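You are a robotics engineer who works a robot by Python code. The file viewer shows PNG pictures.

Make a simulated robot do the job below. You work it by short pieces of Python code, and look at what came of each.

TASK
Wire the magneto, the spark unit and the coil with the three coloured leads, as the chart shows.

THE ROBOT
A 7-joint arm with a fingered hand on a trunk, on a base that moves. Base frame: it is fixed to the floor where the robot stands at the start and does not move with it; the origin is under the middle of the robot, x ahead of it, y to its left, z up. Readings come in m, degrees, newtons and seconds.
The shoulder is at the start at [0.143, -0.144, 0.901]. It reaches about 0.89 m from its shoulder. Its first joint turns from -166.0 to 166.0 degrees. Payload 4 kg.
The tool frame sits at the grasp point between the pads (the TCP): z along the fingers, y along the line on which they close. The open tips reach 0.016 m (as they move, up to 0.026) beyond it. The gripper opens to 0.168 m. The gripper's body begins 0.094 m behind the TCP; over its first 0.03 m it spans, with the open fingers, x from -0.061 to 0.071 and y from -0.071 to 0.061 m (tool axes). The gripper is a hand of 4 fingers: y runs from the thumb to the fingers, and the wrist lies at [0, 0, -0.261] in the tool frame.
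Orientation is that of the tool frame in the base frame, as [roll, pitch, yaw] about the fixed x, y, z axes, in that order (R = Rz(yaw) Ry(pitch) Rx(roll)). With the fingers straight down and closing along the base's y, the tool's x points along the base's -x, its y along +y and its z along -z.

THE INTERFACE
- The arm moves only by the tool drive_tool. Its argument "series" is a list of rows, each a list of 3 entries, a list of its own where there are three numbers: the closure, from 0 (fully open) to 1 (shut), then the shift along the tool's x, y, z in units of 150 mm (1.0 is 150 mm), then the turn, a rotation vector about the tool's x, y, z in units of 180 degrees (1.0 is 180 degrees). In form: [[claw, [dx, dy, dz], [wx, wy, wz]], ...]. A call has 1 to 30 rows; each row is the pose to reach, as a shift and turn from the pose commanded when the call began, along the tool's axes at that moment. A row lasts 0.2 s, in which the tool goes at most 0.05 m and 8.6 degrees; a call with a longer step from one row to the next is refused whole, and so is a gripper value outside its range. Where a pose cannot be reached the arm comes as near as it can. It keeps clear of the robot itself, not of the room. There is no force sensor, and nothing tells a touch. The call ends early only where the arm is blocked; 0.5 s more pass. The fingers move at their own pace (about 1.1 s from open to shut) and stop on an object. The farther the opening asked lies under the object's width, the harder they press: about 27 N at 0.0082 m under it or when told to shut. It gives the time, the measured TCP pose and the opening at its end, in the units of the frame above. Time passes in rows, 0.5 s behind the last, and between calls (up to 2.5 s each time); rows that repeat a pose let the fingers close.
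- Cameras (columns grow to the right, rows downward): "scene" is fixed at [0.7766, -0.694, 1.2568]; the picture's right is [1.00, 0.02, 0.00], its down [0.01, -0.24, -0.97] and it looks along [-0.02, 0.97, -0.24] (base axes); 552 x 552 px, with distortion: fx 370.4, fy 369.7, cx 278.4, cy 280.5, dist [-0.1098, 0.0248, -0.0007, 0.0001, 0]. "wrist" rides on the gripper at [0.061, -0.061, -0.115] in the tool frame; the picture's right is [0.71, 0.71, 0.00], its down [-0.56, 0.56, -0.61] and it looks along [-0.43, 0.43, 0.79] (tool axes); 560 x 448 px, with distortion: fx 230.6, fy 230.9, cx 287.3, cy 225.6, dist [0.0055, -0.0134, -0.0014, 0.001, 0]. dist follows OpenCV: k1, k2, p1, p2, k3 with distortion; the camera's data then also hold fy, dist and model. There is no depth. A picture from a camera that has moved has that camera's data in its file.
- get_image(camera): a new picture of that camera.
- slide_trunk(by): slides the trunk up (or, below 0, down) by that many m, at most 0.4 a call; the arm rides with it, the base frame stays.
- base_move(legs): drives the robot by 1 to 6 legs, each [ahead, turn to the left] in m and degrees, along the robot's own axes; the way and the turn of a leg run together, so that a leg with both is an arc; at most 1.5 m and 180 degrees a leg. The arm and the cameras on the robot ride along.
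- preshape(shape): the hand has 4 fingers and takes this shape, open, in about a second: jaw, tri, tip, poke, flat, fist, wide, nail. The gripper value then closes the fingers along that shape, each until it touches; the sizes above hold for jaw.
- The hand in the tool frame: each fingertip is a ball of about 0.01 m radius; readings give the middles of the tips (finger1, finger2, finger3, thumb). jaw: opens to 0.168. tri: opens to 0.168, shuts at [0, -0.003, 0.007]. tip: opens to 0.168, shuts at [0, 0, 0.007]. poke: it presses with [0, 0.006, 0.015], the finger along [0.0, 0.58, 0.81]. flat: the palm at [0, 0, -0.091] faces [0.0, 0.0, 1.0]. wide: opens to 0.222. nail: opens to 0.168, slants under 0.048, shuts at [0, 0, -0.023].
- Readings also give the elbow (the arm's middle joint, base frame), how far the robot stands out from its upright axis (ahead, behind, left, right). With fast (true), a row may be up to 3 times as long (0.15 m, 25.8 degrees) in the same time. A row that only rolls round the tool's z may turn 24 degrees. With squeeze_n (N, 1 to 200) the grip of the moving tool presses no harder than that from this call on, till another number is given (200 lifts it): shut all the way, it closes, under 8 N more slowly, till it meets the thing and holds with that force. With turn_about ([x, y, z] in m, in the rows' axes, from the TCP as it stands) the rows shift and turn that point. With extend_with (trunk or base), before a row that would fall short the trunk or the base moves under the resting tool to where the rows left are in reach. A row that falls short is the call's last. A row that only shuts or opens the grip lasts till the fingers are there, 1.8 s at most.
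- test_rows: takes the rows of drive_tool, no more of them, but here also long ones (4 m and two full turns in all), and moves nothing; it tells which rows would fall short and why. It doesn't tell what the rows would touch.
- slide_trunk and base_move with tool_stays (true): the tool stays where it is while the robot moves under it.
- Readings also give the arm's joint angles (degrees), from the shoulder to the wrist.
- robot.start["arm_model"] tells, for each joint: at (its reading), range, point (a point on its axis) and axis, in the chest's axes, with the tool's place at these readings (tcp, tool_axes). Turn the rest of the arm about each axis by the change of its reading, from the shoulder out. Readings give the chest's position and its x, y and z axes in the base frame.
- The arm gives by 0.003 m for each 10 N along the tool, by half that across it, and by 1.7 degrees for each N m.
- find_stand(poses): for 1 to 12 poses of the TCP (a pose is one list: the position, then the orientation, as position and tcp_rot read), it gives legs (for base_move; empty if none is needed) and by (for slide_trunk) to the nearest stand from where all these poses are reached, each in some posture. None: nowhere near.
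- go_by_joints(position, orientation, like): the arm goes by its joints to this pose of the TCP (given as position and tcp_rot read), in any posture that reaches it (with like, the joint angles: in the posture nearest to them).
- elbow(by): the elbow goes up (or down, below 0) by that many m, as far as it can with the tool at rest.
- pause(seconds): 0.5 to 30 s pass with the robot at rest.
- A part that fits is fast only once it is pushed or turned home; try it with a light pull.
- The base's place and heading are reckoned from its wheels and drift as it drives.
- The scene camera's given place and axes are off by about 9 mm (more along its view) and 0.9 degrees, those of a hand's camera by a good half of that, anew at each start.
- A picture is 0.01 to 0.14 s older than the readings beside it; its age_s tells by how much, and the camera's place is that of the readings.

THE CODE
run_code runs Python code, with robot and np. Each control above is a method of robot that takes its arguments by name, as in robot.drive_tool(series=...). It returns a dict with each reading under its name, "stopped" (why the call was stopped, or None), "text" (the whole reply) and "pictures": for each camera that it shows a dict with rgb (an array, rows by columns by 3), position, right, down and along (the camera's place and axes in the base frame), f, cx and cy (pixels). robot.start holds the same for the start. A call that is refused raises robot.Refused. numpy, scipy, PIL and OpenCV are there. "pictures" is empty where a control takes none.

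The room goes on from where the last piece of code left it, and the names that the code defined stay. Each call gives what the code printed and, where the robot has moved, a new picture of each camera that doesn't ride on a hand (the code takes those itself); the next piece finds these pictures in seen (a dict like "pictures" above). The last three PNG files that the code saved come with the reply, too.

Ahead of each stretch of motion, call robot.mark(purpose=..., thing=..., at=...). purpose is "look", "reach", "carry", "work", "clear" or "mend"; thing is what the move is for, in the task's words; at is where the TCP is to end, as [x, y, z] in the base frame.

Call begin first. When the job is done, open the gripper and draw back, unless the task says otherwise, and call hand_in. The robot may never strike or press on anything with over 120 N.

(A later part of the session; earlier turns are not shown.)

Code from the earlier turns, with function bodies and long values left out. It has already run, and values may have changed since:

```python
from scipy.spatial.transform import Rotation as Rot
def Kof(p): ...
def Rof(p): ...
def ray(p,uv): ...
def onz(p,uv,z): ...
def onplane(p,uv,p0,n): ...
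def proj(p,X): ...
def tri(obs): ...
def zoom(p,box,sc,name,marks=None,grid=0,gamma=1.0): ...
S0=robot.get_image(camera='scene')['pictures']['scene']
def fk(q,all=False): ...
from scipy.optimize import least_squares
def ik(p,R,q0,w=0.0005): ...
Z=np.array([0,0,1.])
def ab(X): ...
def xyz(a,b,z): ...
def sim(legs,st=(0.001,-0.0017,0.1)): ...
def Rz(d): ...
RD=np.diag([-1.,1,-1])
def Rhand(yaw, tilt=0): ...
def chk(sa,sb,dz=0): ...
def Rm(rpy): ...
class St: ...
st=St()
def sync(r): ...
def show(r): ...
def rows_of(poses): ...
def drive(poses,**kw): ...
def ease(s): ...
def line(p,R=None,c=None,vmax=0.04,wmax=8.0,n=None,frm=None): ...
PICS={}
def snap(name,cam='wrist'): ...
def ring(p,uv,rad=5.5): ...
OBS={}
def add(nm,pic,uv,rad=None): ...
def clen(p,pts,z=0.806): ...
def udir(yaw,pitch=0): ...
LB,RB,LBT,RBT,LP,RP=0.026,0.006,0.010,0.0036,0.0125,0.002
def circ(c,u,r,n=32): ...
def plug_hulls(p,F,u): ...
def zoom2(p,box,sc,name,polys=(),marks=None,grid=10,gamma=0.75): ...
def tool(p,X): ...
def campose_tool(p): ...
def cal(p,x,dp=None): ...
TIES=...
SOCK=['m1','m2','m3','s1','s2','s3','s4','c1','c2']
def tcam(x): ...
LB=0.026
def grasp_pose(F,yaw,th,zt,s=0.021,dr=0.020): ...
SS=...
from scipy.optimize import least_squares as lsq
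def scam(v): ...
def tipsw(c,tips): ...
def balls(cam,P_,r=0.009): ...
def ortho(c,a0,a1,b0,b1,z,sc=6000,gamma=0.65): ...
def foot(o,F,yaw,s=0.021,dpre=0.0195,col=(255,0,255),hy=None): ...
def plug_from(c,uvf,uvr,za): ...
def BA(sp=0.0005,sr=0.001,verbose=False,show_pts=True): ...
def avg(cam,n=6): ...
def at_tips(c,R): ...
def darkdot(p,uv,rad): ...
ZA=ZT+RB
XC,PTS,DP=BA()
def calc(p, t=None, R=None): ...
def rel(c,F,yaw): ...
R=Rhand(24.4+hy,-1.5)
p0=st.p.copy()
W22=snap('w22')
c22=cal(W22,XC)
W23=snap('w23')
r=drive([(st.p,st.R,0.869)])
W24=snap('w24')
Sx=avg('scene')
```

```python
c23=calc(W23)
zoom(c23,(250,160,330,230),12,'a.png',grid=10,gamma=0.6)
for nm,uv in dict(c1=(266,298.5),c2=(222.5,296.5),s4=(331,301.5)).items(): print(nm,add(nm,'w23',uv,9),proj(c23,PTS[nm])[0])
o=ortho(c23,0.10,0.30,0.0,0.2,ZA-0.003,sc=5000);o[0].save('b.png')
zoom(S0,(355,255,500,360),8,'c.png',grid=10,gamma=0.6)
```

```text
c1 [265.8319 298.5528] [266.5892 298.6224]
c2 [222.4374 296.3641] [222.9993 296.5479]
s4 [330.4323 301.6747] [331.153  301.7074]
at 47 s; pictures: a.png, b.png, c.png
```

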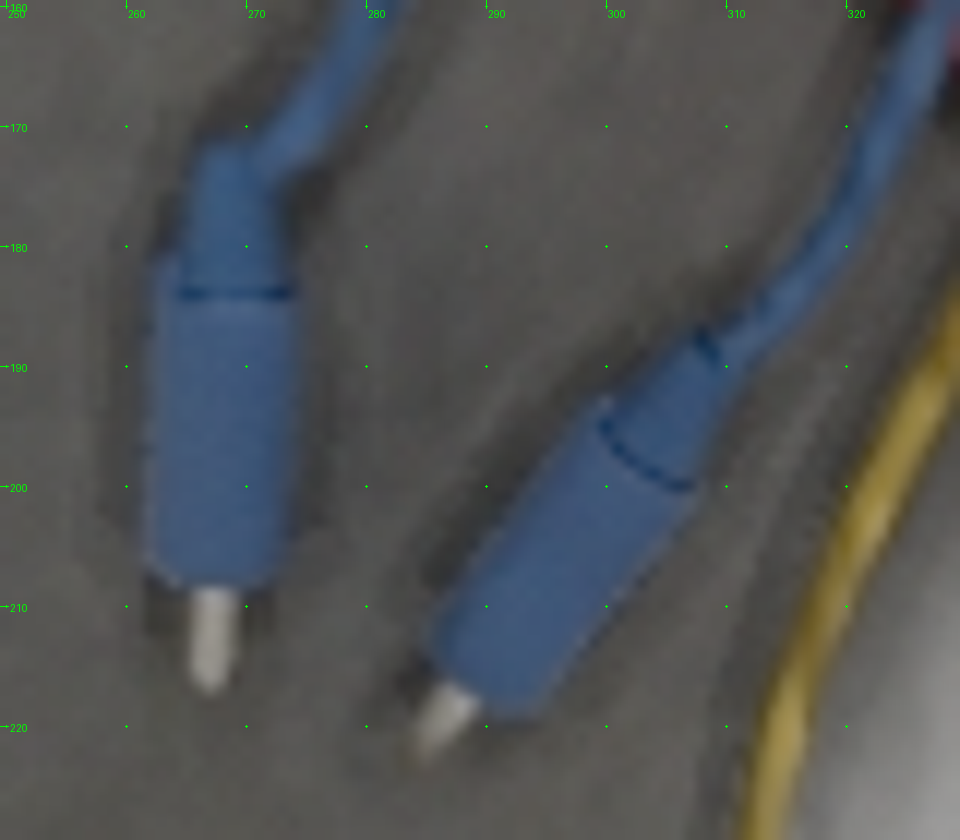

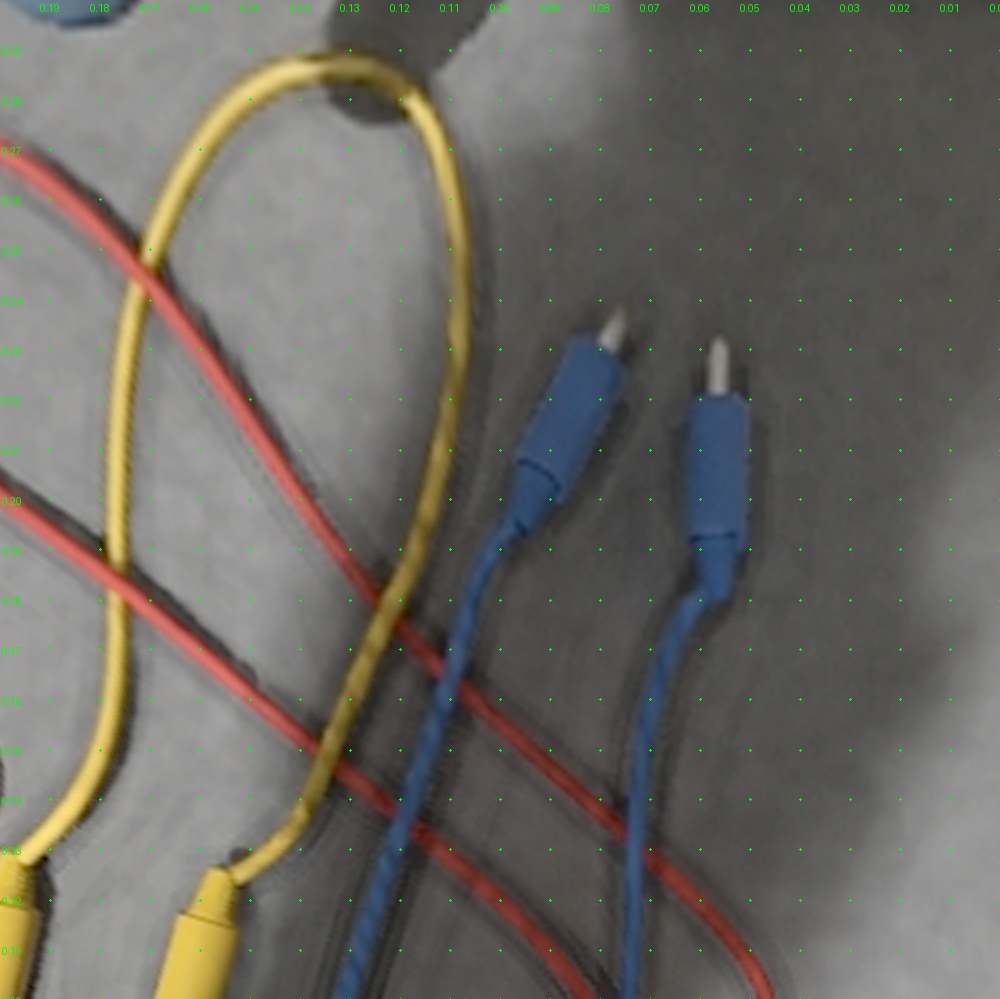

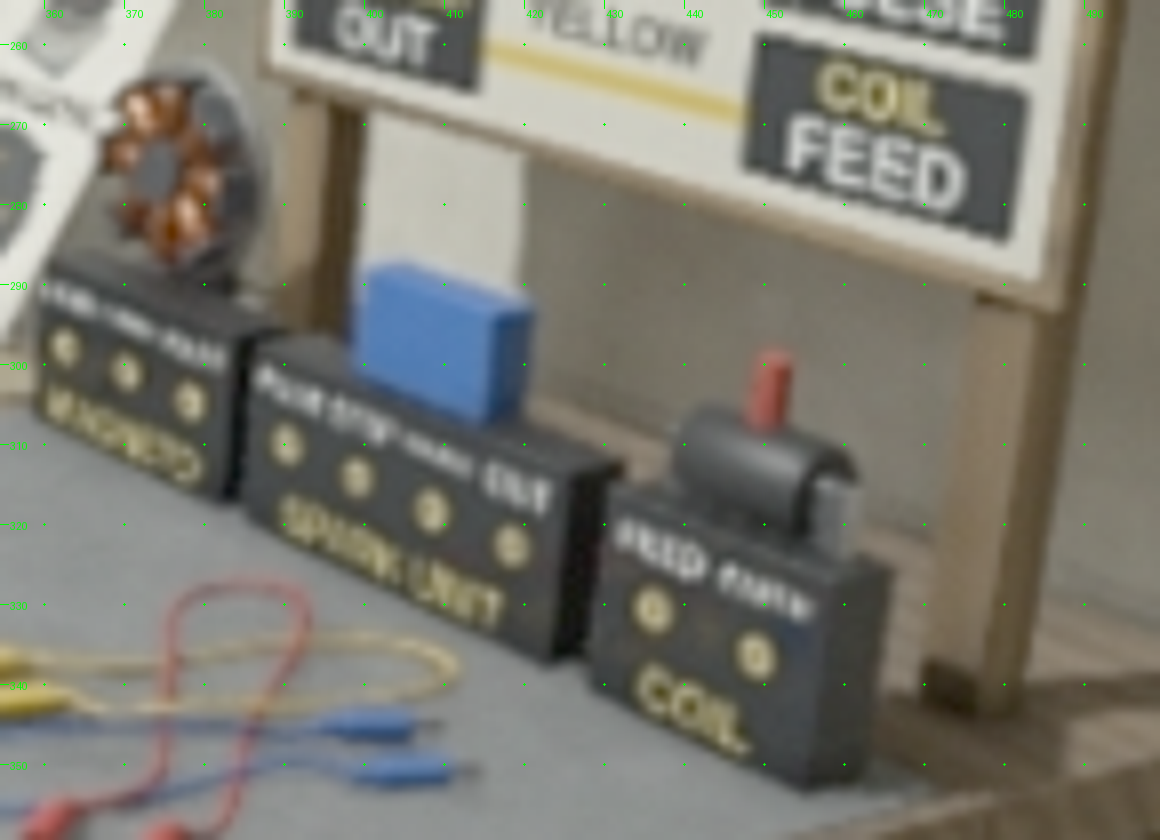

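```python
r=robot.preshape(shape='tip');st.last=r;st.c=0;print(r['fingertips'])
def Rtip(yaw,al=0,roll=0):
    # plug along tool -x at bench yaw; al: hand leans back; roll: hand leans to the right (about the plug axis)
    return Rz(24.4+yaw)@Rot.from_euler('x',roll,degrees=True).as_matrix()@Rot.from_euler('y',-al,degrees=True).as_matrix()@RD
def path(p,yaw0,yaw1,al0=0,al1=0,c=None,n=None,roll0=0,roll1=0,arc=0,frm=None,wmax=8):
    p0,_,c0=frm if frm else (st.p,st.R,st.c);c=c0 if c is None else c;p=np.array(p,float)
    if n is None: n=int(max(2,np.ceil(1.5*np.linalg.norm(p-p0)/0.04),np.ceil(1.5*np.linalg.norm([yaw1-yaw0,al1-al0,roll1-roll0])/wmax)))
    out=[]
    for i in range(1,n+1):
        s=ease(i/n);out.append((p0+(p-p0)*s+arc*np.sin(np.pi*s)*Z,Rtip(yaw0+(yaw1-yaw0)*s,al0+(al1-al0)*s,roll0+(roll1-roll0)*s),c0+(c-c0)*s))
    return out
print(np.degrees(Rot.from_matrix(Rtip(-40)@st.R.T).magnitude()))
Fy1=xyz(0.091,0.2035,ZA);yy1=-193.
P1=Fy1-0.016*udir(yy1);tg=np.r_[P1[:2],0.865]
robot.mark(purpose='reach',thing='yellow lead, first plug',at=np.r_[P1[:2],0.82].tolist())
poses=path(tg,-40,yy1,0,0,c=0.0,n=29)
poses=[(p,R,min(0.86,0.86*i/18)) for i,(p,R,c) in enumerate(poses)]
print(robot.test_rows(series=rows_of(poses))['text'])
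```

```text
[[0.1255, 0.0002, -0.013], [-0.0002, 0.0877, 0.009], [-0.1243, -0.0002, -0.0132], [0.0004, -0.0899, 0.0086]]
3.313372948700755e-15
every row is in reach
fingertips at the last pose, as now bent (base frame): [[1.113, 0.405, 0.878], [1.007, 0.295, 0.856], [0.868, 0.356, 0.878], [0.972, 0.469, 0.857]]
at 48 s; pictures: scene
```

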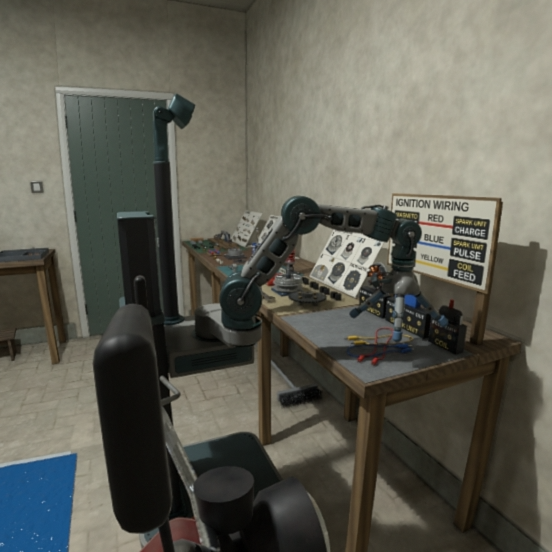

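```python
r=drive(poses)
W25=snap('w25');c25=calc(W25);print(c25['t']-st.p)
zoom(W25,(0,0,560,448),2.2,'a.png',grid=40,gamma=0.8)
zoom2(c25,(230,120,360,250),7.5,'b.png',plug_hulls(c25,Fy1,udir(yy1)),gamma=0.8)
```

```text
t 54.5 stopped None pos [0.9899 0.3797 0.8645] ab [0.105  0.2002 0.8645] rot [179.9, 0.1, 11.0] w 0.0237
  q [74.0, -69.4, 7.7, 111.9, 0.2, 60.5, 98.6] tips [[0.124, 0.001, -0.0118], [0.0003, 0.0214, 0.0067], [-0.1245, -0.0003, -0.012], [-0.0001, -0.0205, 0.0061]]
  err mm [-1.6 -0.4 -0.5] deg [-0.12  0.08 -0.4 ]
[-0.0018  0.0001 -0.0003]
at 55 s; pictures: scene, a.png, b.png
```

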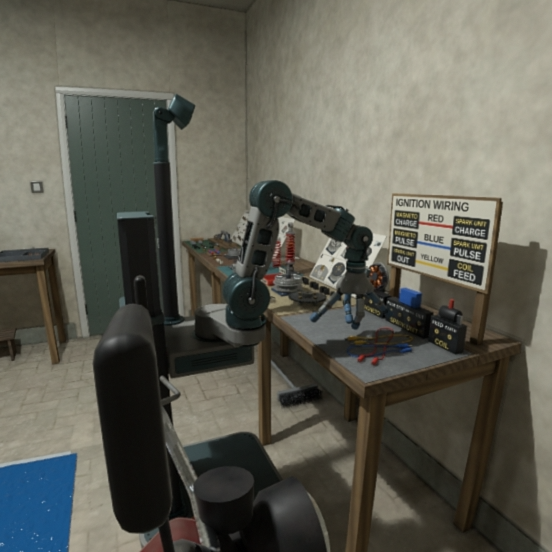

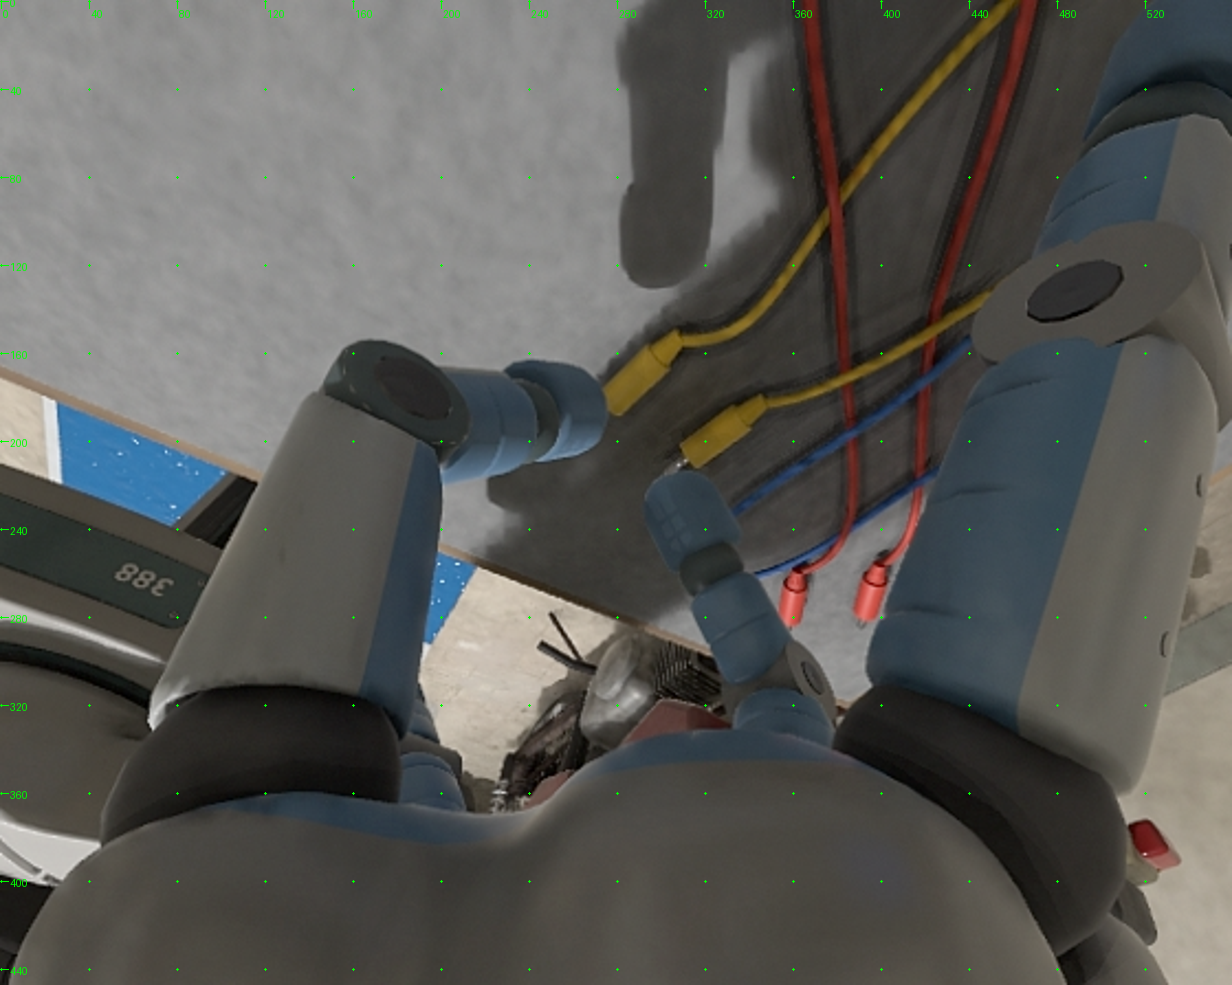

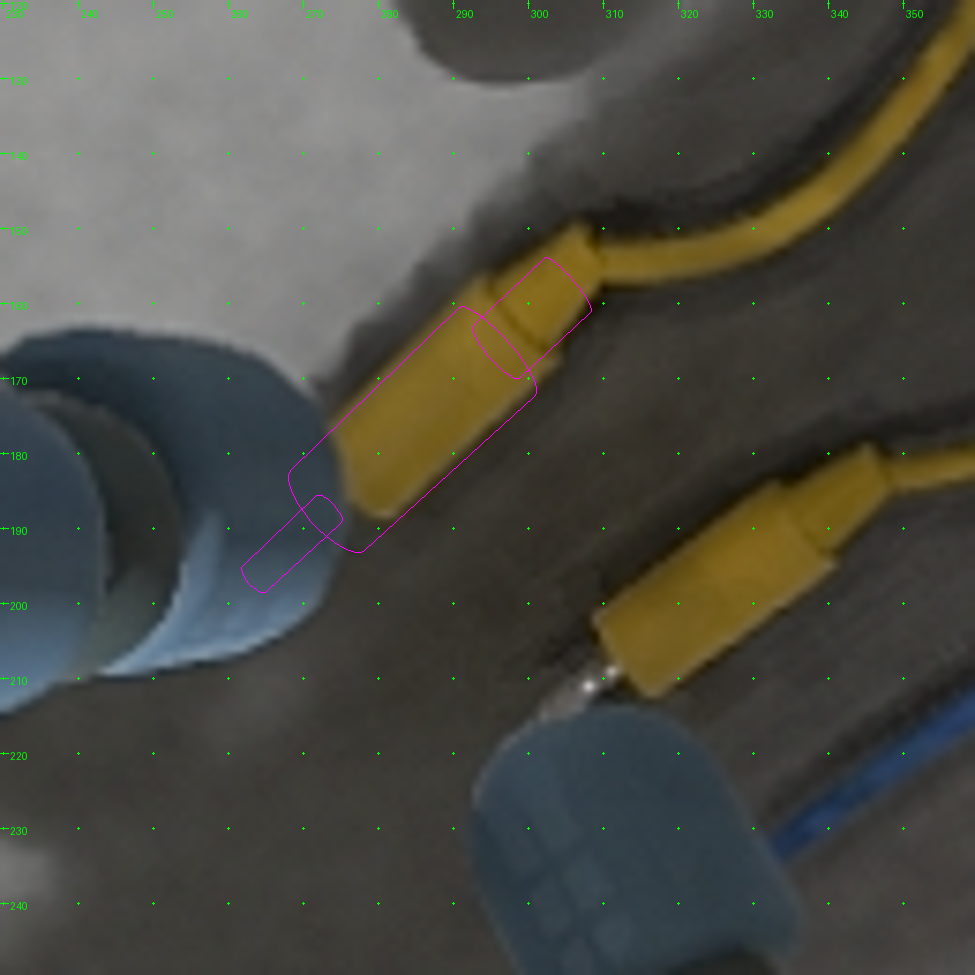

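```python
zoom(W25,(345,245,415,295),12,'a.png',grid=10,gamma=0.8)
zoom(W23,(380,35,500,135),8,'b.png',grid=10,gamma=0.8)
add('y1end','w25',(307.7,153));add('y2end','w25',(347,181.7));add('r2end','w25',(400.3,257.3))
add('y1end','w23',(442.5,126));add('y2end','w23',(394.7,117));add('r2end','w23',(262,45))
# use the mean of both pose readings for every picture
_cp=campose_tool
def campose_tool(p):
    t,Rt=_cp(p)
    if 'tcp' in p and np.linalg.norm(t-p['tcp'])<0.005: t=(t+p['tcp'])/2
    return t,Rt
def calc(p): return cal(p,XC)
import inspect
ZSIG=0.001
def BA(sp=0.0006,sr=0.0015,verbose=False,show_pts=True,zsig=0.001):
    names=list(OBS);pics=sorted({k for o in OBS.values() for k in o})
    X0=[PTS[nm] if nm in PTS else tri([(PICS[k],v) for k,v in OBS[nm].items()])[0] for nm in names]
    def unpack(v): return v[:6],v[6:9],v[9:9+6*len(pics)].reshape(-1,6),v[9+6*len(pics):].reshape(-1,3)
    def f(v,pr=False):
        x,pl,dp,X=unpack(v);cs={k:cal(PICS[k],x,dp[i]) for i,k in enumerate(pics)};res=[x[:3]/0.004,x[3:]/0.008,dp[:,:3].ravel()/sp,dp[:,3:].ravel()/sr]
        for nm,Xi in zip(names,X):
            for k,uv in OBS[nm].items():
                e=proj(cs[k],Xi)[0]-uv;res.append(e/(0.25 if nm in SOCK else 0.7))
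                if pr:print('   ',nm,k,np.round(e,2))
            if nm in SOCK:
                A=ab(Xi);res.append([(A[0]-pl[0]-pl[1]*(A[1]-0.25))/0.0004,(A[2]-pl[2])/0.0002])
            elif nm.endswith('end'): res.append([(Xi[2]-ZA)/zsig])
        E=[]
        for k,Xt,uv in TIES:
            c=cal(PICS[k],x);E.append(proj(c,c['t']+c['Rtc']@np.array(Xt))[0]-uv)
        E=np.array(E);res.append((E[0::2,0]+E[1::2,0])/2/0.5);res.append(E[:,1]/2.5)
        if pr:print('ties',np.round(E,1).tolist())
        return np.concatenate([np.ravel(r) for r in res])
    s=least_squares(f,np.r_[XC,0.318,0,0.847,np.zeros(6*len(pics)),np.ravel(X0)],x_scale=0.001)
    x,pl,dp,X=unpack(s.x);cov=np.sqrt(np.diag(np.linalg.inv(s.jac.T@s.jac)))
    print('cost',2*s.cost,len(s.fun)-len(s.x),'cam mm',x[:3]*1000,'deg',np.degrees(x[3:]),'sd',cov[:3]*1000,np.degrees(cov[3:6]));print('plane',pl,cov[6:9])
    if verbose:f(s.x,True)
    if show_pts:
        for k,d in zip(pics,dp):print(' ',k,np.round(d[:3]*1000,2),np.round(np.degrees(d[3:]),2))
        for nm,Xi in zip(names,X):print(' ',nm,ab(Xi))
    return x,dict(zip(names,X)),dict(zip(pics,dp))
X_,P_,D_=BA(zsig=0.02,verbose=True)
```

```text
cost 110.41519427477219 67 cam mm [-2.3047  5.1067  3.4927] deg [-0.049  -0.0685 -0.1496] sd [0.5257 0.5448 1.1298] [0.1565 0.1087 0.1616]
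plane [ 0.3199 -0.0035  0.8438] [0.0009 0.0047 0.0014]
    m1 w2 [-0.    0.05]
    m2 w2 [ 0.   -0.07]
    m3 w2 [-0.    0.02]
    s1 w2 [0.1  0.01]
    s1 w4b [-0.05 -0.07]
    s4 w2 [-0.14 -0.02]
    s4 w3 [ 0.24 -0.17]
    s4 w4b [-0.01  0.12]
    s4 w23 [-0.07  0.09]
    s2 w3 [-0.26  0.08]
    s2 w5 [0.11 0.02]
    s3 w3 [0.   0.03]
    c1 w3 [ 0.2  -0.05]
    c1 w4b [-0.18  0.02]
    c1 w23 [0.06 0.03]
    c2 w3 [-0.16  0.05]
    c2 w4b [ 0.16 -0.02]
    c2 w5 [-0.08 -0.19]
    c2 w23 [0.01 0.09]
    y1end w2 [0.04 0.31]
    y1end w3 [-0.11 -0.48]
    y1end w4b [ 1.21 -1.51]
    y1end w5 [ 0.24 -0.27]
    y1end w25 [ 2.08 -0.29]
    y1end w23 [-1.92  0.92]
    y2end w2 [0.27 0.7 ]
    y2end w3 [-0.15  0.5 ]
    y2end w4b [-0.55  1.73]
    y2end w5 [-0.55  1.43]
    y2end w25 [-3.34  0.57]
    y2end w23 [ 1.98 -2.76]
    r2end w3 [ 0.09 -0.04]
    r2end w4b [ 0.39 -0.24]
    r2end w5 [-0.33 -0.55]
    r2end w25 [ 1.02 -0.52]
    r2end w23 [-0.21  0.53]
    b1end w3 [-0.03  0.21]
    b1end w4b [-0.24  0.14]
    b1end w5 [ 0.19 -0.19]
ties [[0.2, -1.7], [0.1, -1.5], [-0.4, 0.5], [1.1, 0.7], [2.1, 0.1], [-2.9, 0.7]]
  w2 [0.25 0.13 0.2 ] [ 0.01 -0.05  0.01]
  w23 [-0.22 -0.31  0.26] [-0.02 -0.04  0.04]
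  w25 [-0.21  0.1  -0.27] [0.01 0.01 0.01]
  w3 [ 0.05 -0.05 -0.28] [-0.01  0.02  0.  ]
  w4b [0.03 0.64 0.35] [ 0.02  0.01 -0.01]
  w5 [ 0.1  -0.51 -0.25] [ 0.05  0.04 -0.01]
  m1 [0.3192 0.4379 0.8438]
  m2 [0.3195 0.3901 0.8438]
  m3 [0.3196 0.342  0.8438]
  s1 [0.3199 0.2743 0.8439]
  s4 [0.3201 0.136  0.8438]
  s2 [0.32   0.2277 0.8437]
  s3 [0.3201 0.1822 0.8438]
  c1 [0.3206 0.0602 0.8438]
  c2 [0.3208 0.0101 0.8439]
  y1end [0.1294 0.1942 0.8054]
  y2end [0.1234 0.1557 0.804 ]
  r2end [0.089  0.0486 0.8055]
  b1end [0.1919 0.0933 0.8032]
at 55 s; pictures: a.png, b.png
```

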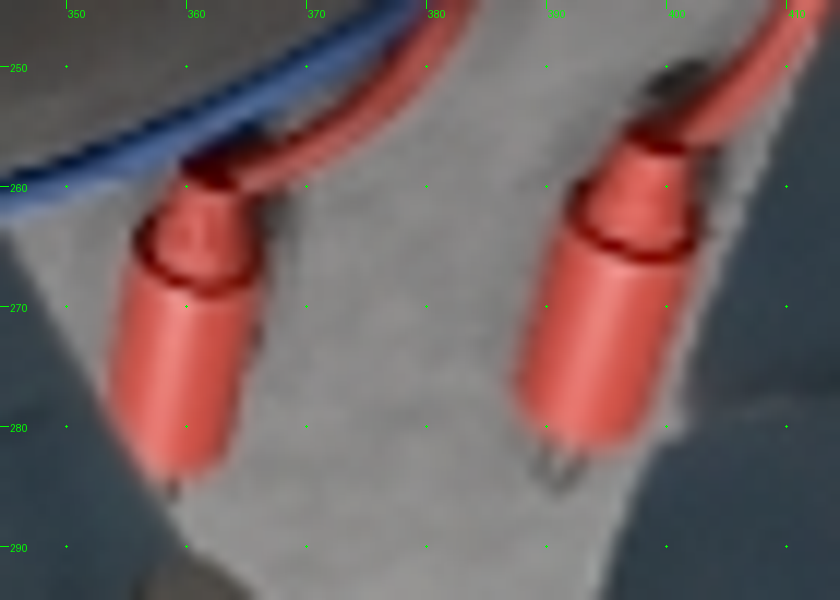

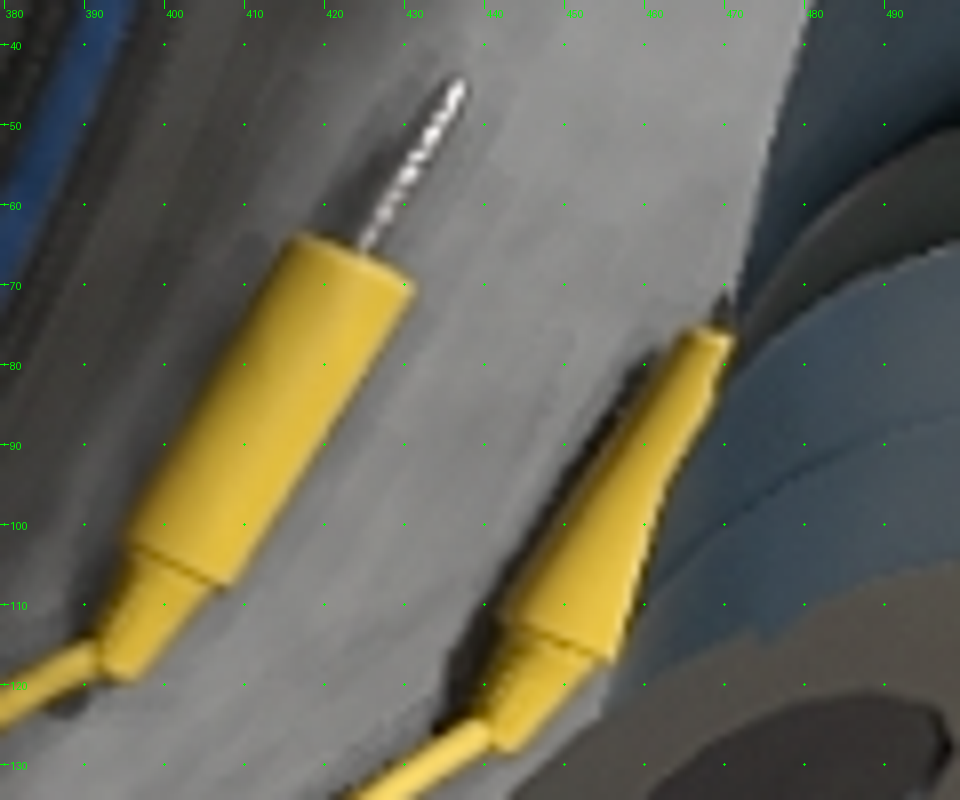

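```python
for nm in ('y1','y2'):
    OBS[nm+'Lend']={k:OBS[nm+'end'].pop(k) for k in ('w23','w25')}
OBS['r2end']['w25']=np.array([399.6,255.3])
XC,PTS,DP=BA(zsig=0.02)
ZT=0.7995;ZA=ZT+RB
s=lsq(lambda v:np.r_[np.concatenate([(proj(scam(v),PTS[k])[0]-SS[k])/0.2 for k in SS]),v[:3]/0.015,v[3:]/0.02],np.zeros(6),x_scale=0.01);SV=s.x;SC=scam(SV)
def fit_plug(views,F0,yaw0,col,pitch=False,free_z=False,masks=None,pad=14):
    # silhouette fit of body+boot to a colour score
    data=[]
    for i,c in enumerate(views):
        q=np.vstack(plug_hulls(c,F0,udir(yaw0))[:2]);x0,y0=np.floor(q.min(0)-pad).astype(int);x1,y1=np.ceil(q.max(0)+pad).astype(int)
        x0=max(x0,0);y0=max(y0,0);a=c['rgb'][y0:y1,x0:x1].astype(float);sm=a.sum(2)+30
        sc={'y':(a[...,0]+a[...,1]-2*a[...,2])/sm,'r':(2*a[...,0]-a[...,1]-a[...,2])/sm,'b':(2*a[...,2]-a[...,0]-a[...,1])/sm}[col]
        data.append((c,x0,y0,sc))
    return data
c25=cal(W25,XC,DP['w25']);c24=cal(W24,XC,DP['w23'])
Fy1=onz(c25,(276.3,183.7),ZA);Ry=onz(c25,(298.7,162),ZA);d=ab(Fy1)-ab(Ry);yy1=np.degrees(np.arctan2(d[1],d[0]))-360;print(ab(Fy1),yy1,np.linalg.norm(d))
Fy1=Ry+LB*udir(yy1)
zoom2(c25,(255,140,320,205),12,'a.png',plug_hulls(c25,Fy1,udir(yy1)),gamma=0.8)
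zoom2(c24,(425,45,505,135),9,'b.png',plug_hulls(c24,Fy1,udir(yy1)),gamma=0.8)
```

```text
cost 23.587666389989355 63 cam mm [-1.8336  4.5518  3.4165] deg [-0.2496 -0.0293  0.079 ] sd [0.5493 0.5767 1.1512] [0.1603 0.1113 0.1701]
plane [0.3202 0.0018 0.8448] [0.0009 0.0049 0.0014]
  w2 [0.19 0.11 0.24] [-0.01 -0.05  0.02]
  w23 [ 0.08 -0.07  0.08] [-0.01 -0.01  0.03]
  w25 [-0.03 -0.11  0.17] [-0.01 -0.    0.01]
  w3 [-0.19 -0.05 -0.47] [-0.01  0.05  0.01]
  w4b [-0.1   0.55  0.29] [ 0.01 -0.01 -0.03]
  w5 [ 0.05 -0.43 -0.29] [ 0.04  0.01 -0.02]
  m1 [0.3206 0.4379 0.8448]
  m2 [0.3206 0.39   0.8448]
  m3 [0.3204 0.3418 0.8448]
  s1 [0.3203 0.2743 0.8449]
  s4 [0.3199 0.1358 0.8448]
  s2 [0.3202 0.2277 0.8447]
  s3 [0.3201 0.1821 0.8448]
  c1 [0.3199 0.0601 0.8448]
  c2 [0.3199 0.0101 0.8449]
  y1end [0.1295 0.194  0.8063]
  y2end [0.1229 0.1565 0.8039]
  r2end [0.0888 0.0492 0.8054]
  b1end [0.1917 0.0936 0.8036]
  y1Lend [0.129  0.1951 0.8071]
  y2Lend [0.1258 0.1543 0.8068]
[0.0938 0.2021 0.8055] -192.23953498105598 0.025848826058142926
at 55 s; pictures: a.png, b.png
```

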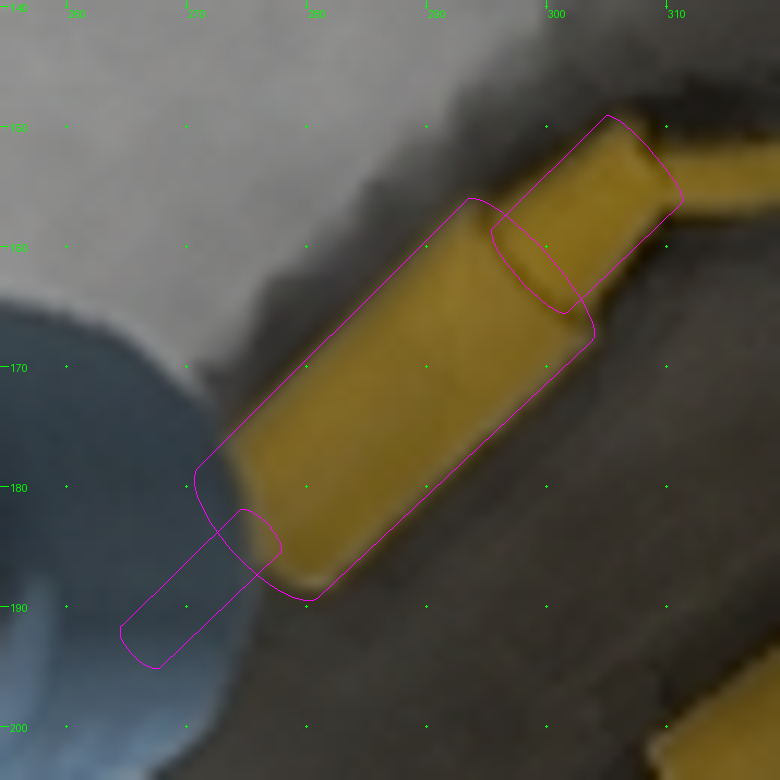

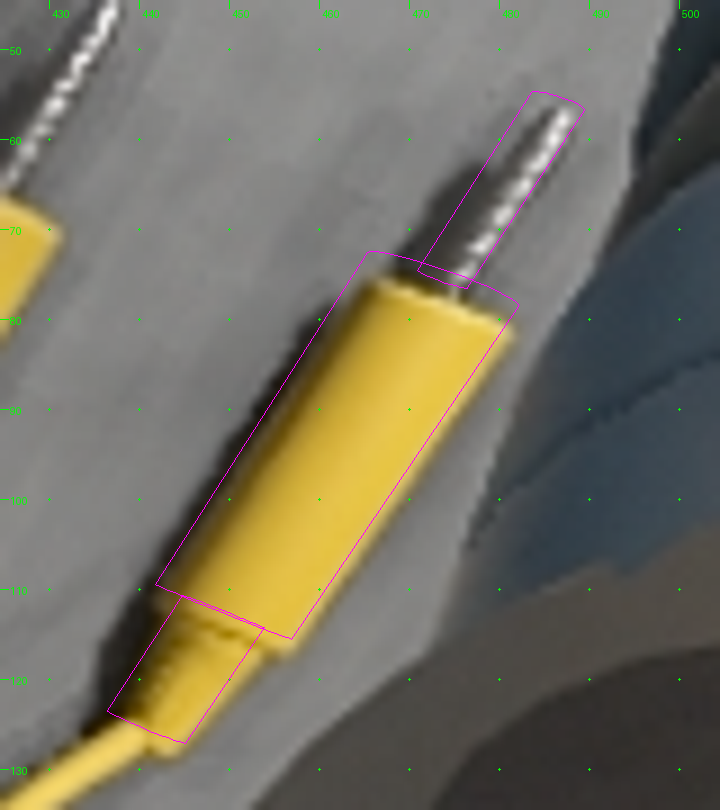

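```python
ZT=0.800;ZA=ZT+RB;LB=0.025;LP=0.0135
Fy1=xyz(0.0947,0.2021,ZA);yy1=-192.3
P1=Fy1-0.014*udir(yy1);R=Rtip(yy1,0);bias=st.p-c25['t'];bias[2]=0;print(bias)
pe=np.r_[P1[:2],0.8188]+bias
poses=line(pe+0.004*Z,R,0.868,vmax=0.02)+[(pe,R,0.868),(pe,R,0.868)]
r=drive(poses)
W26=snap('w26');c26=calc(W26);print(c26['t']-(pe-bias))
zoom2(c26,(230,160,340,270),8,'a.png',plug_hulls(c26,Fy1,udir(yy1)),gamma=0.7)
r=drive([(pe,R,1.0)],squeeze_n=5)
W27=snap('w27');c27=calc(W27)
zoom2(c27,(230,160,340,270),8,'b.png',plug_hulls(c26,Fy1,udir(yy1)),gamma=0.7)
```

```text
[0.0018 0.     0.    ]
t 55.9 stopped None pos [0.9952 0.3809 0.8195] ab [0.1103 0.1991 0.8195] rot [179.9, 0.1, 12.1] w 0.024
  q [73.6, -68.8, 13.0, 115.2, 0.1, 52.0, 97.4] tips [[0.124, 0.001, -0.0118], [-0.0004, 0.0213, 0.0053], [-0.1245, -0.0003, -0.012], [-0.0001, -0.0205, 0.0061]]
  err mm [-0.   0.8  0.7] deg [-0.12  0.08  0.  ]
[ 0.0011 -0.0003  0.0009]
t 56.6 stopped None pos [0.9935 0.381  0.8208] ab [0.1088 0.1999 0.8208] rot [-179.9, 0.0, 12.2] w 0.0099
  q [73.7, -68.8, 12.9, 115.1, -0.2, 52.0, 97.5] tips [[0.124, 0.001, -0.0118], [-0.0001, 0.0142, 0.0072], [-0.1245, -0.0003, -0.012], [0.0004, -0.0163, 0.0072]]
  err mm [-1.7  0.9  2. ] deg [0.1  0.02 0.1 ]
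at 57 s; pictures: scene, a.png, b.png
```

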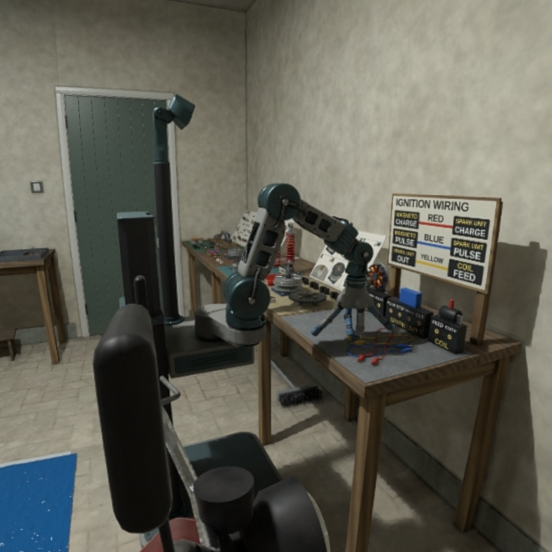

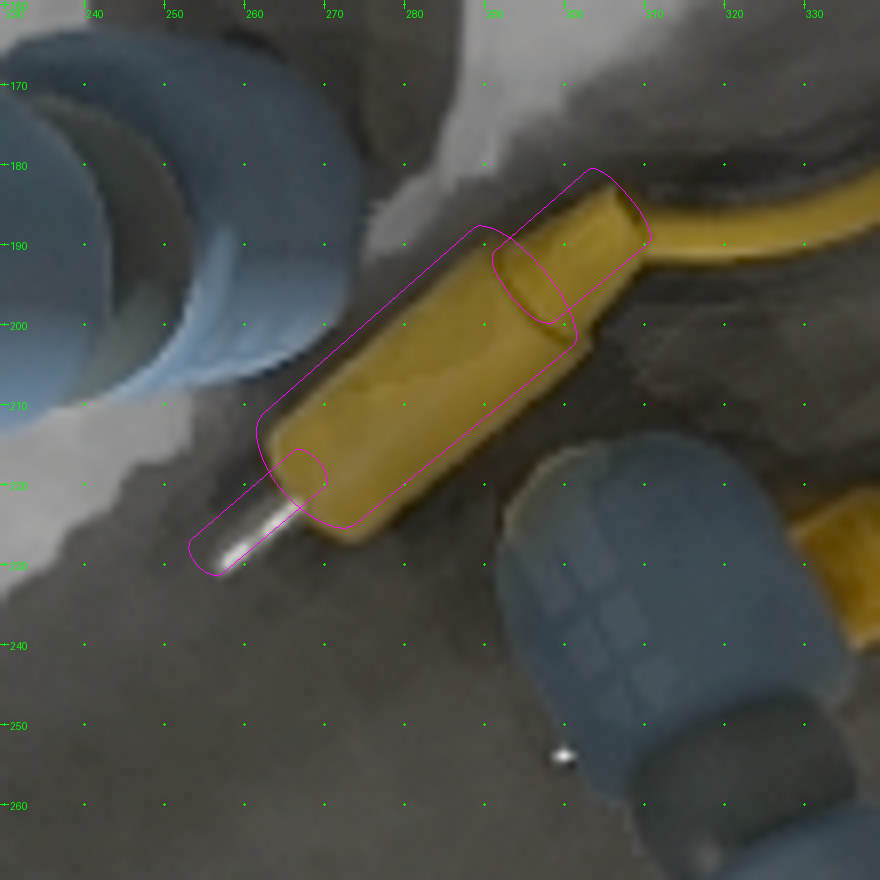

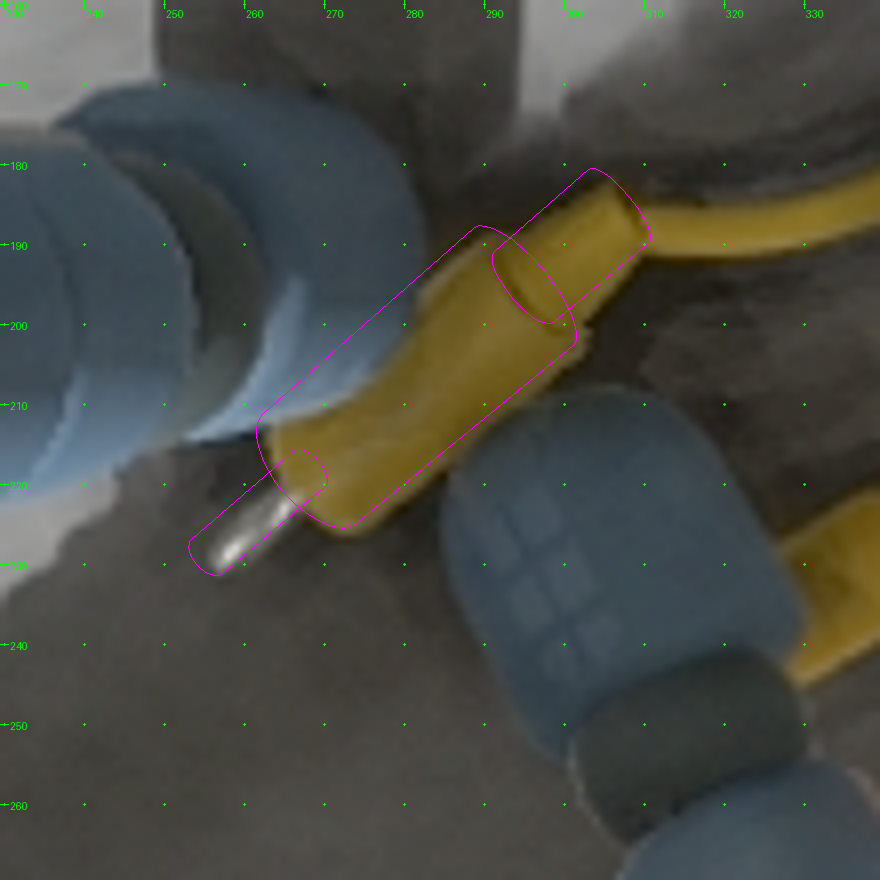

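```python
W27b=snap('w27b');zoom2(W27b,(230,160,340,270),8,'a.png',plug_hulls(c26,Fy1,udir(yy1)),gamma=0.7)
robot.mark(purpose='carry',thing='yellow lead, first plug to spark unit OUT',at=xyz(0.30,0.136,0.858).tolist())
r=drive([(pe,R,1.0),(pe+0.006*Z,R,1.0),(pe+0.014*Z,R,1.0)])
W28=snap('w28');zoom2(W28,(230,160,340,270),8,'b.png',plug_hulls(c26,Fy1,udir(yy1)),gamma=0.7)
```

```text
t 57.9 stopped None pos [0.9931 0.3814 0.8318] ab [0.1086 0.2004 0.8318] rot [179.9, 0.3, 12.1] w 0.0067
  q [73.3, -68.5, 11.4, 114.5, 0.2, 54.3, 97.4] tips [[0.1057, 0.0, -0.0001], [-0.0006, 0.0119, 0.006], [-0.1063, 0.0001, 0.0015], [-0.0006, -0.012, 0.0058]]
  err mm [-2.1  1.3 -1. ] deg [-0.16  0.27  0.  ]
at 58 s; pictures: scene, a.png, b.png
```

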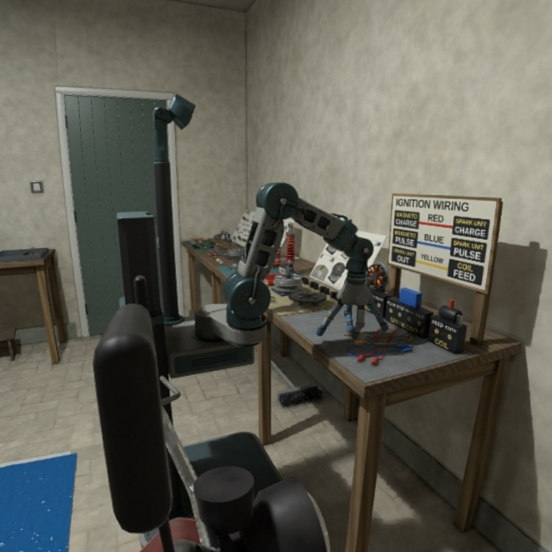

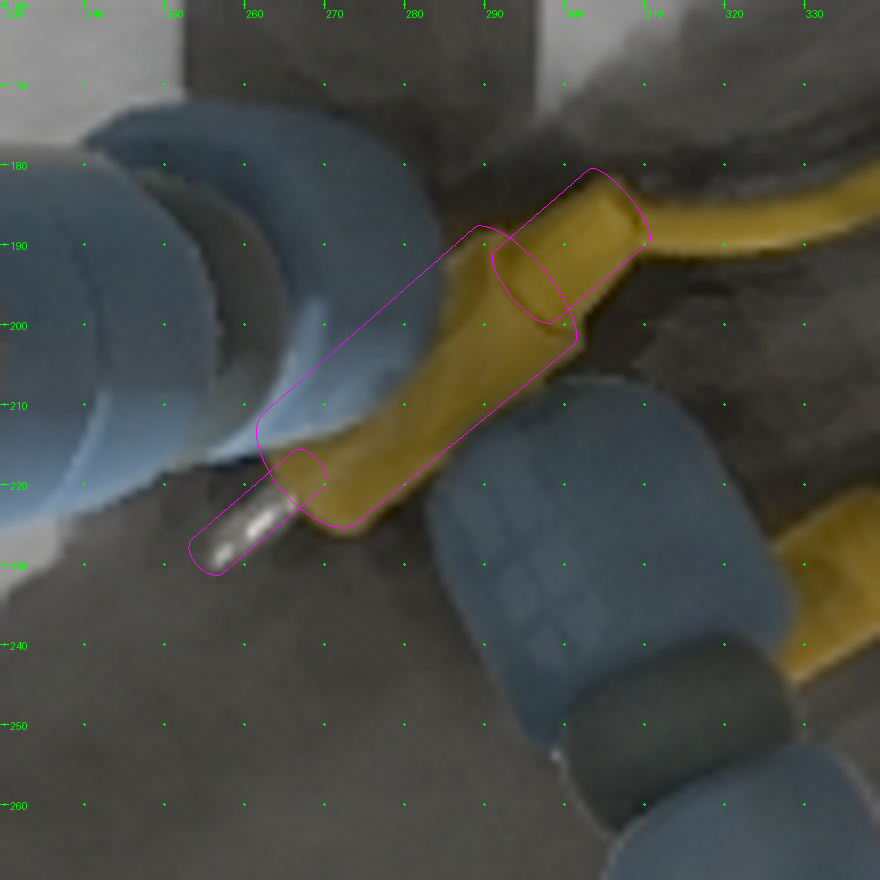

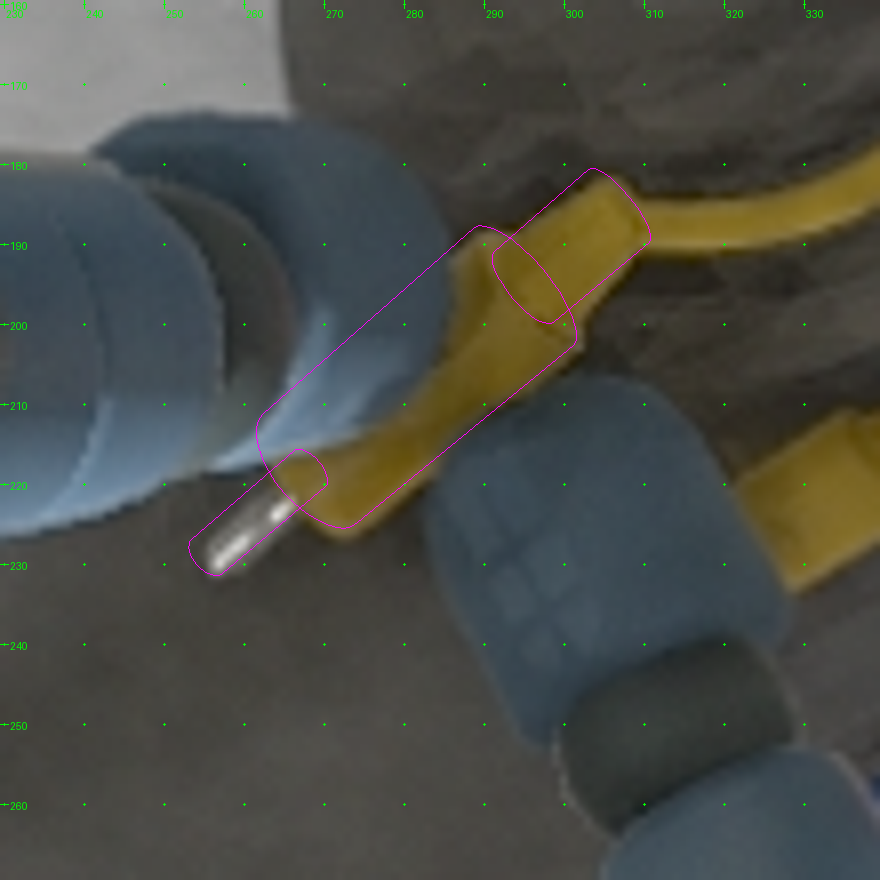

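```python
r=robot.pause(seconds=1.0);show(r);st.last=r
W29=snap('w29');zoom2(W29,(230,160,340,270),8,'b.png',plug_hulls(c26,Fy1,udir(yy1)),gamma=0.7)
Sx=avg('scene',3);zoom(Sx,(300,270,420,370),9,'a.png',grid=10,gamma=0.65)
```

```text
t 58.9 stopped None pos [0.993  0.3814 0.8317] ab [0.1085 0.2005 0.8317] rot [179.9, 0.3, 12.1] w 0.0067
  q [73.3, -68.5, 11.4, 114.5, 0.2, 54.3, 97.4] tips [[0.102, 0.0005, 0.0034], [-0.0006, 0.0119, 0.006], [-0.1017, -0.0001, 0.0034], [-0.0006, -0.012, 0.0058]]
at 59 s; pictures: scene, b.png, a.png
```

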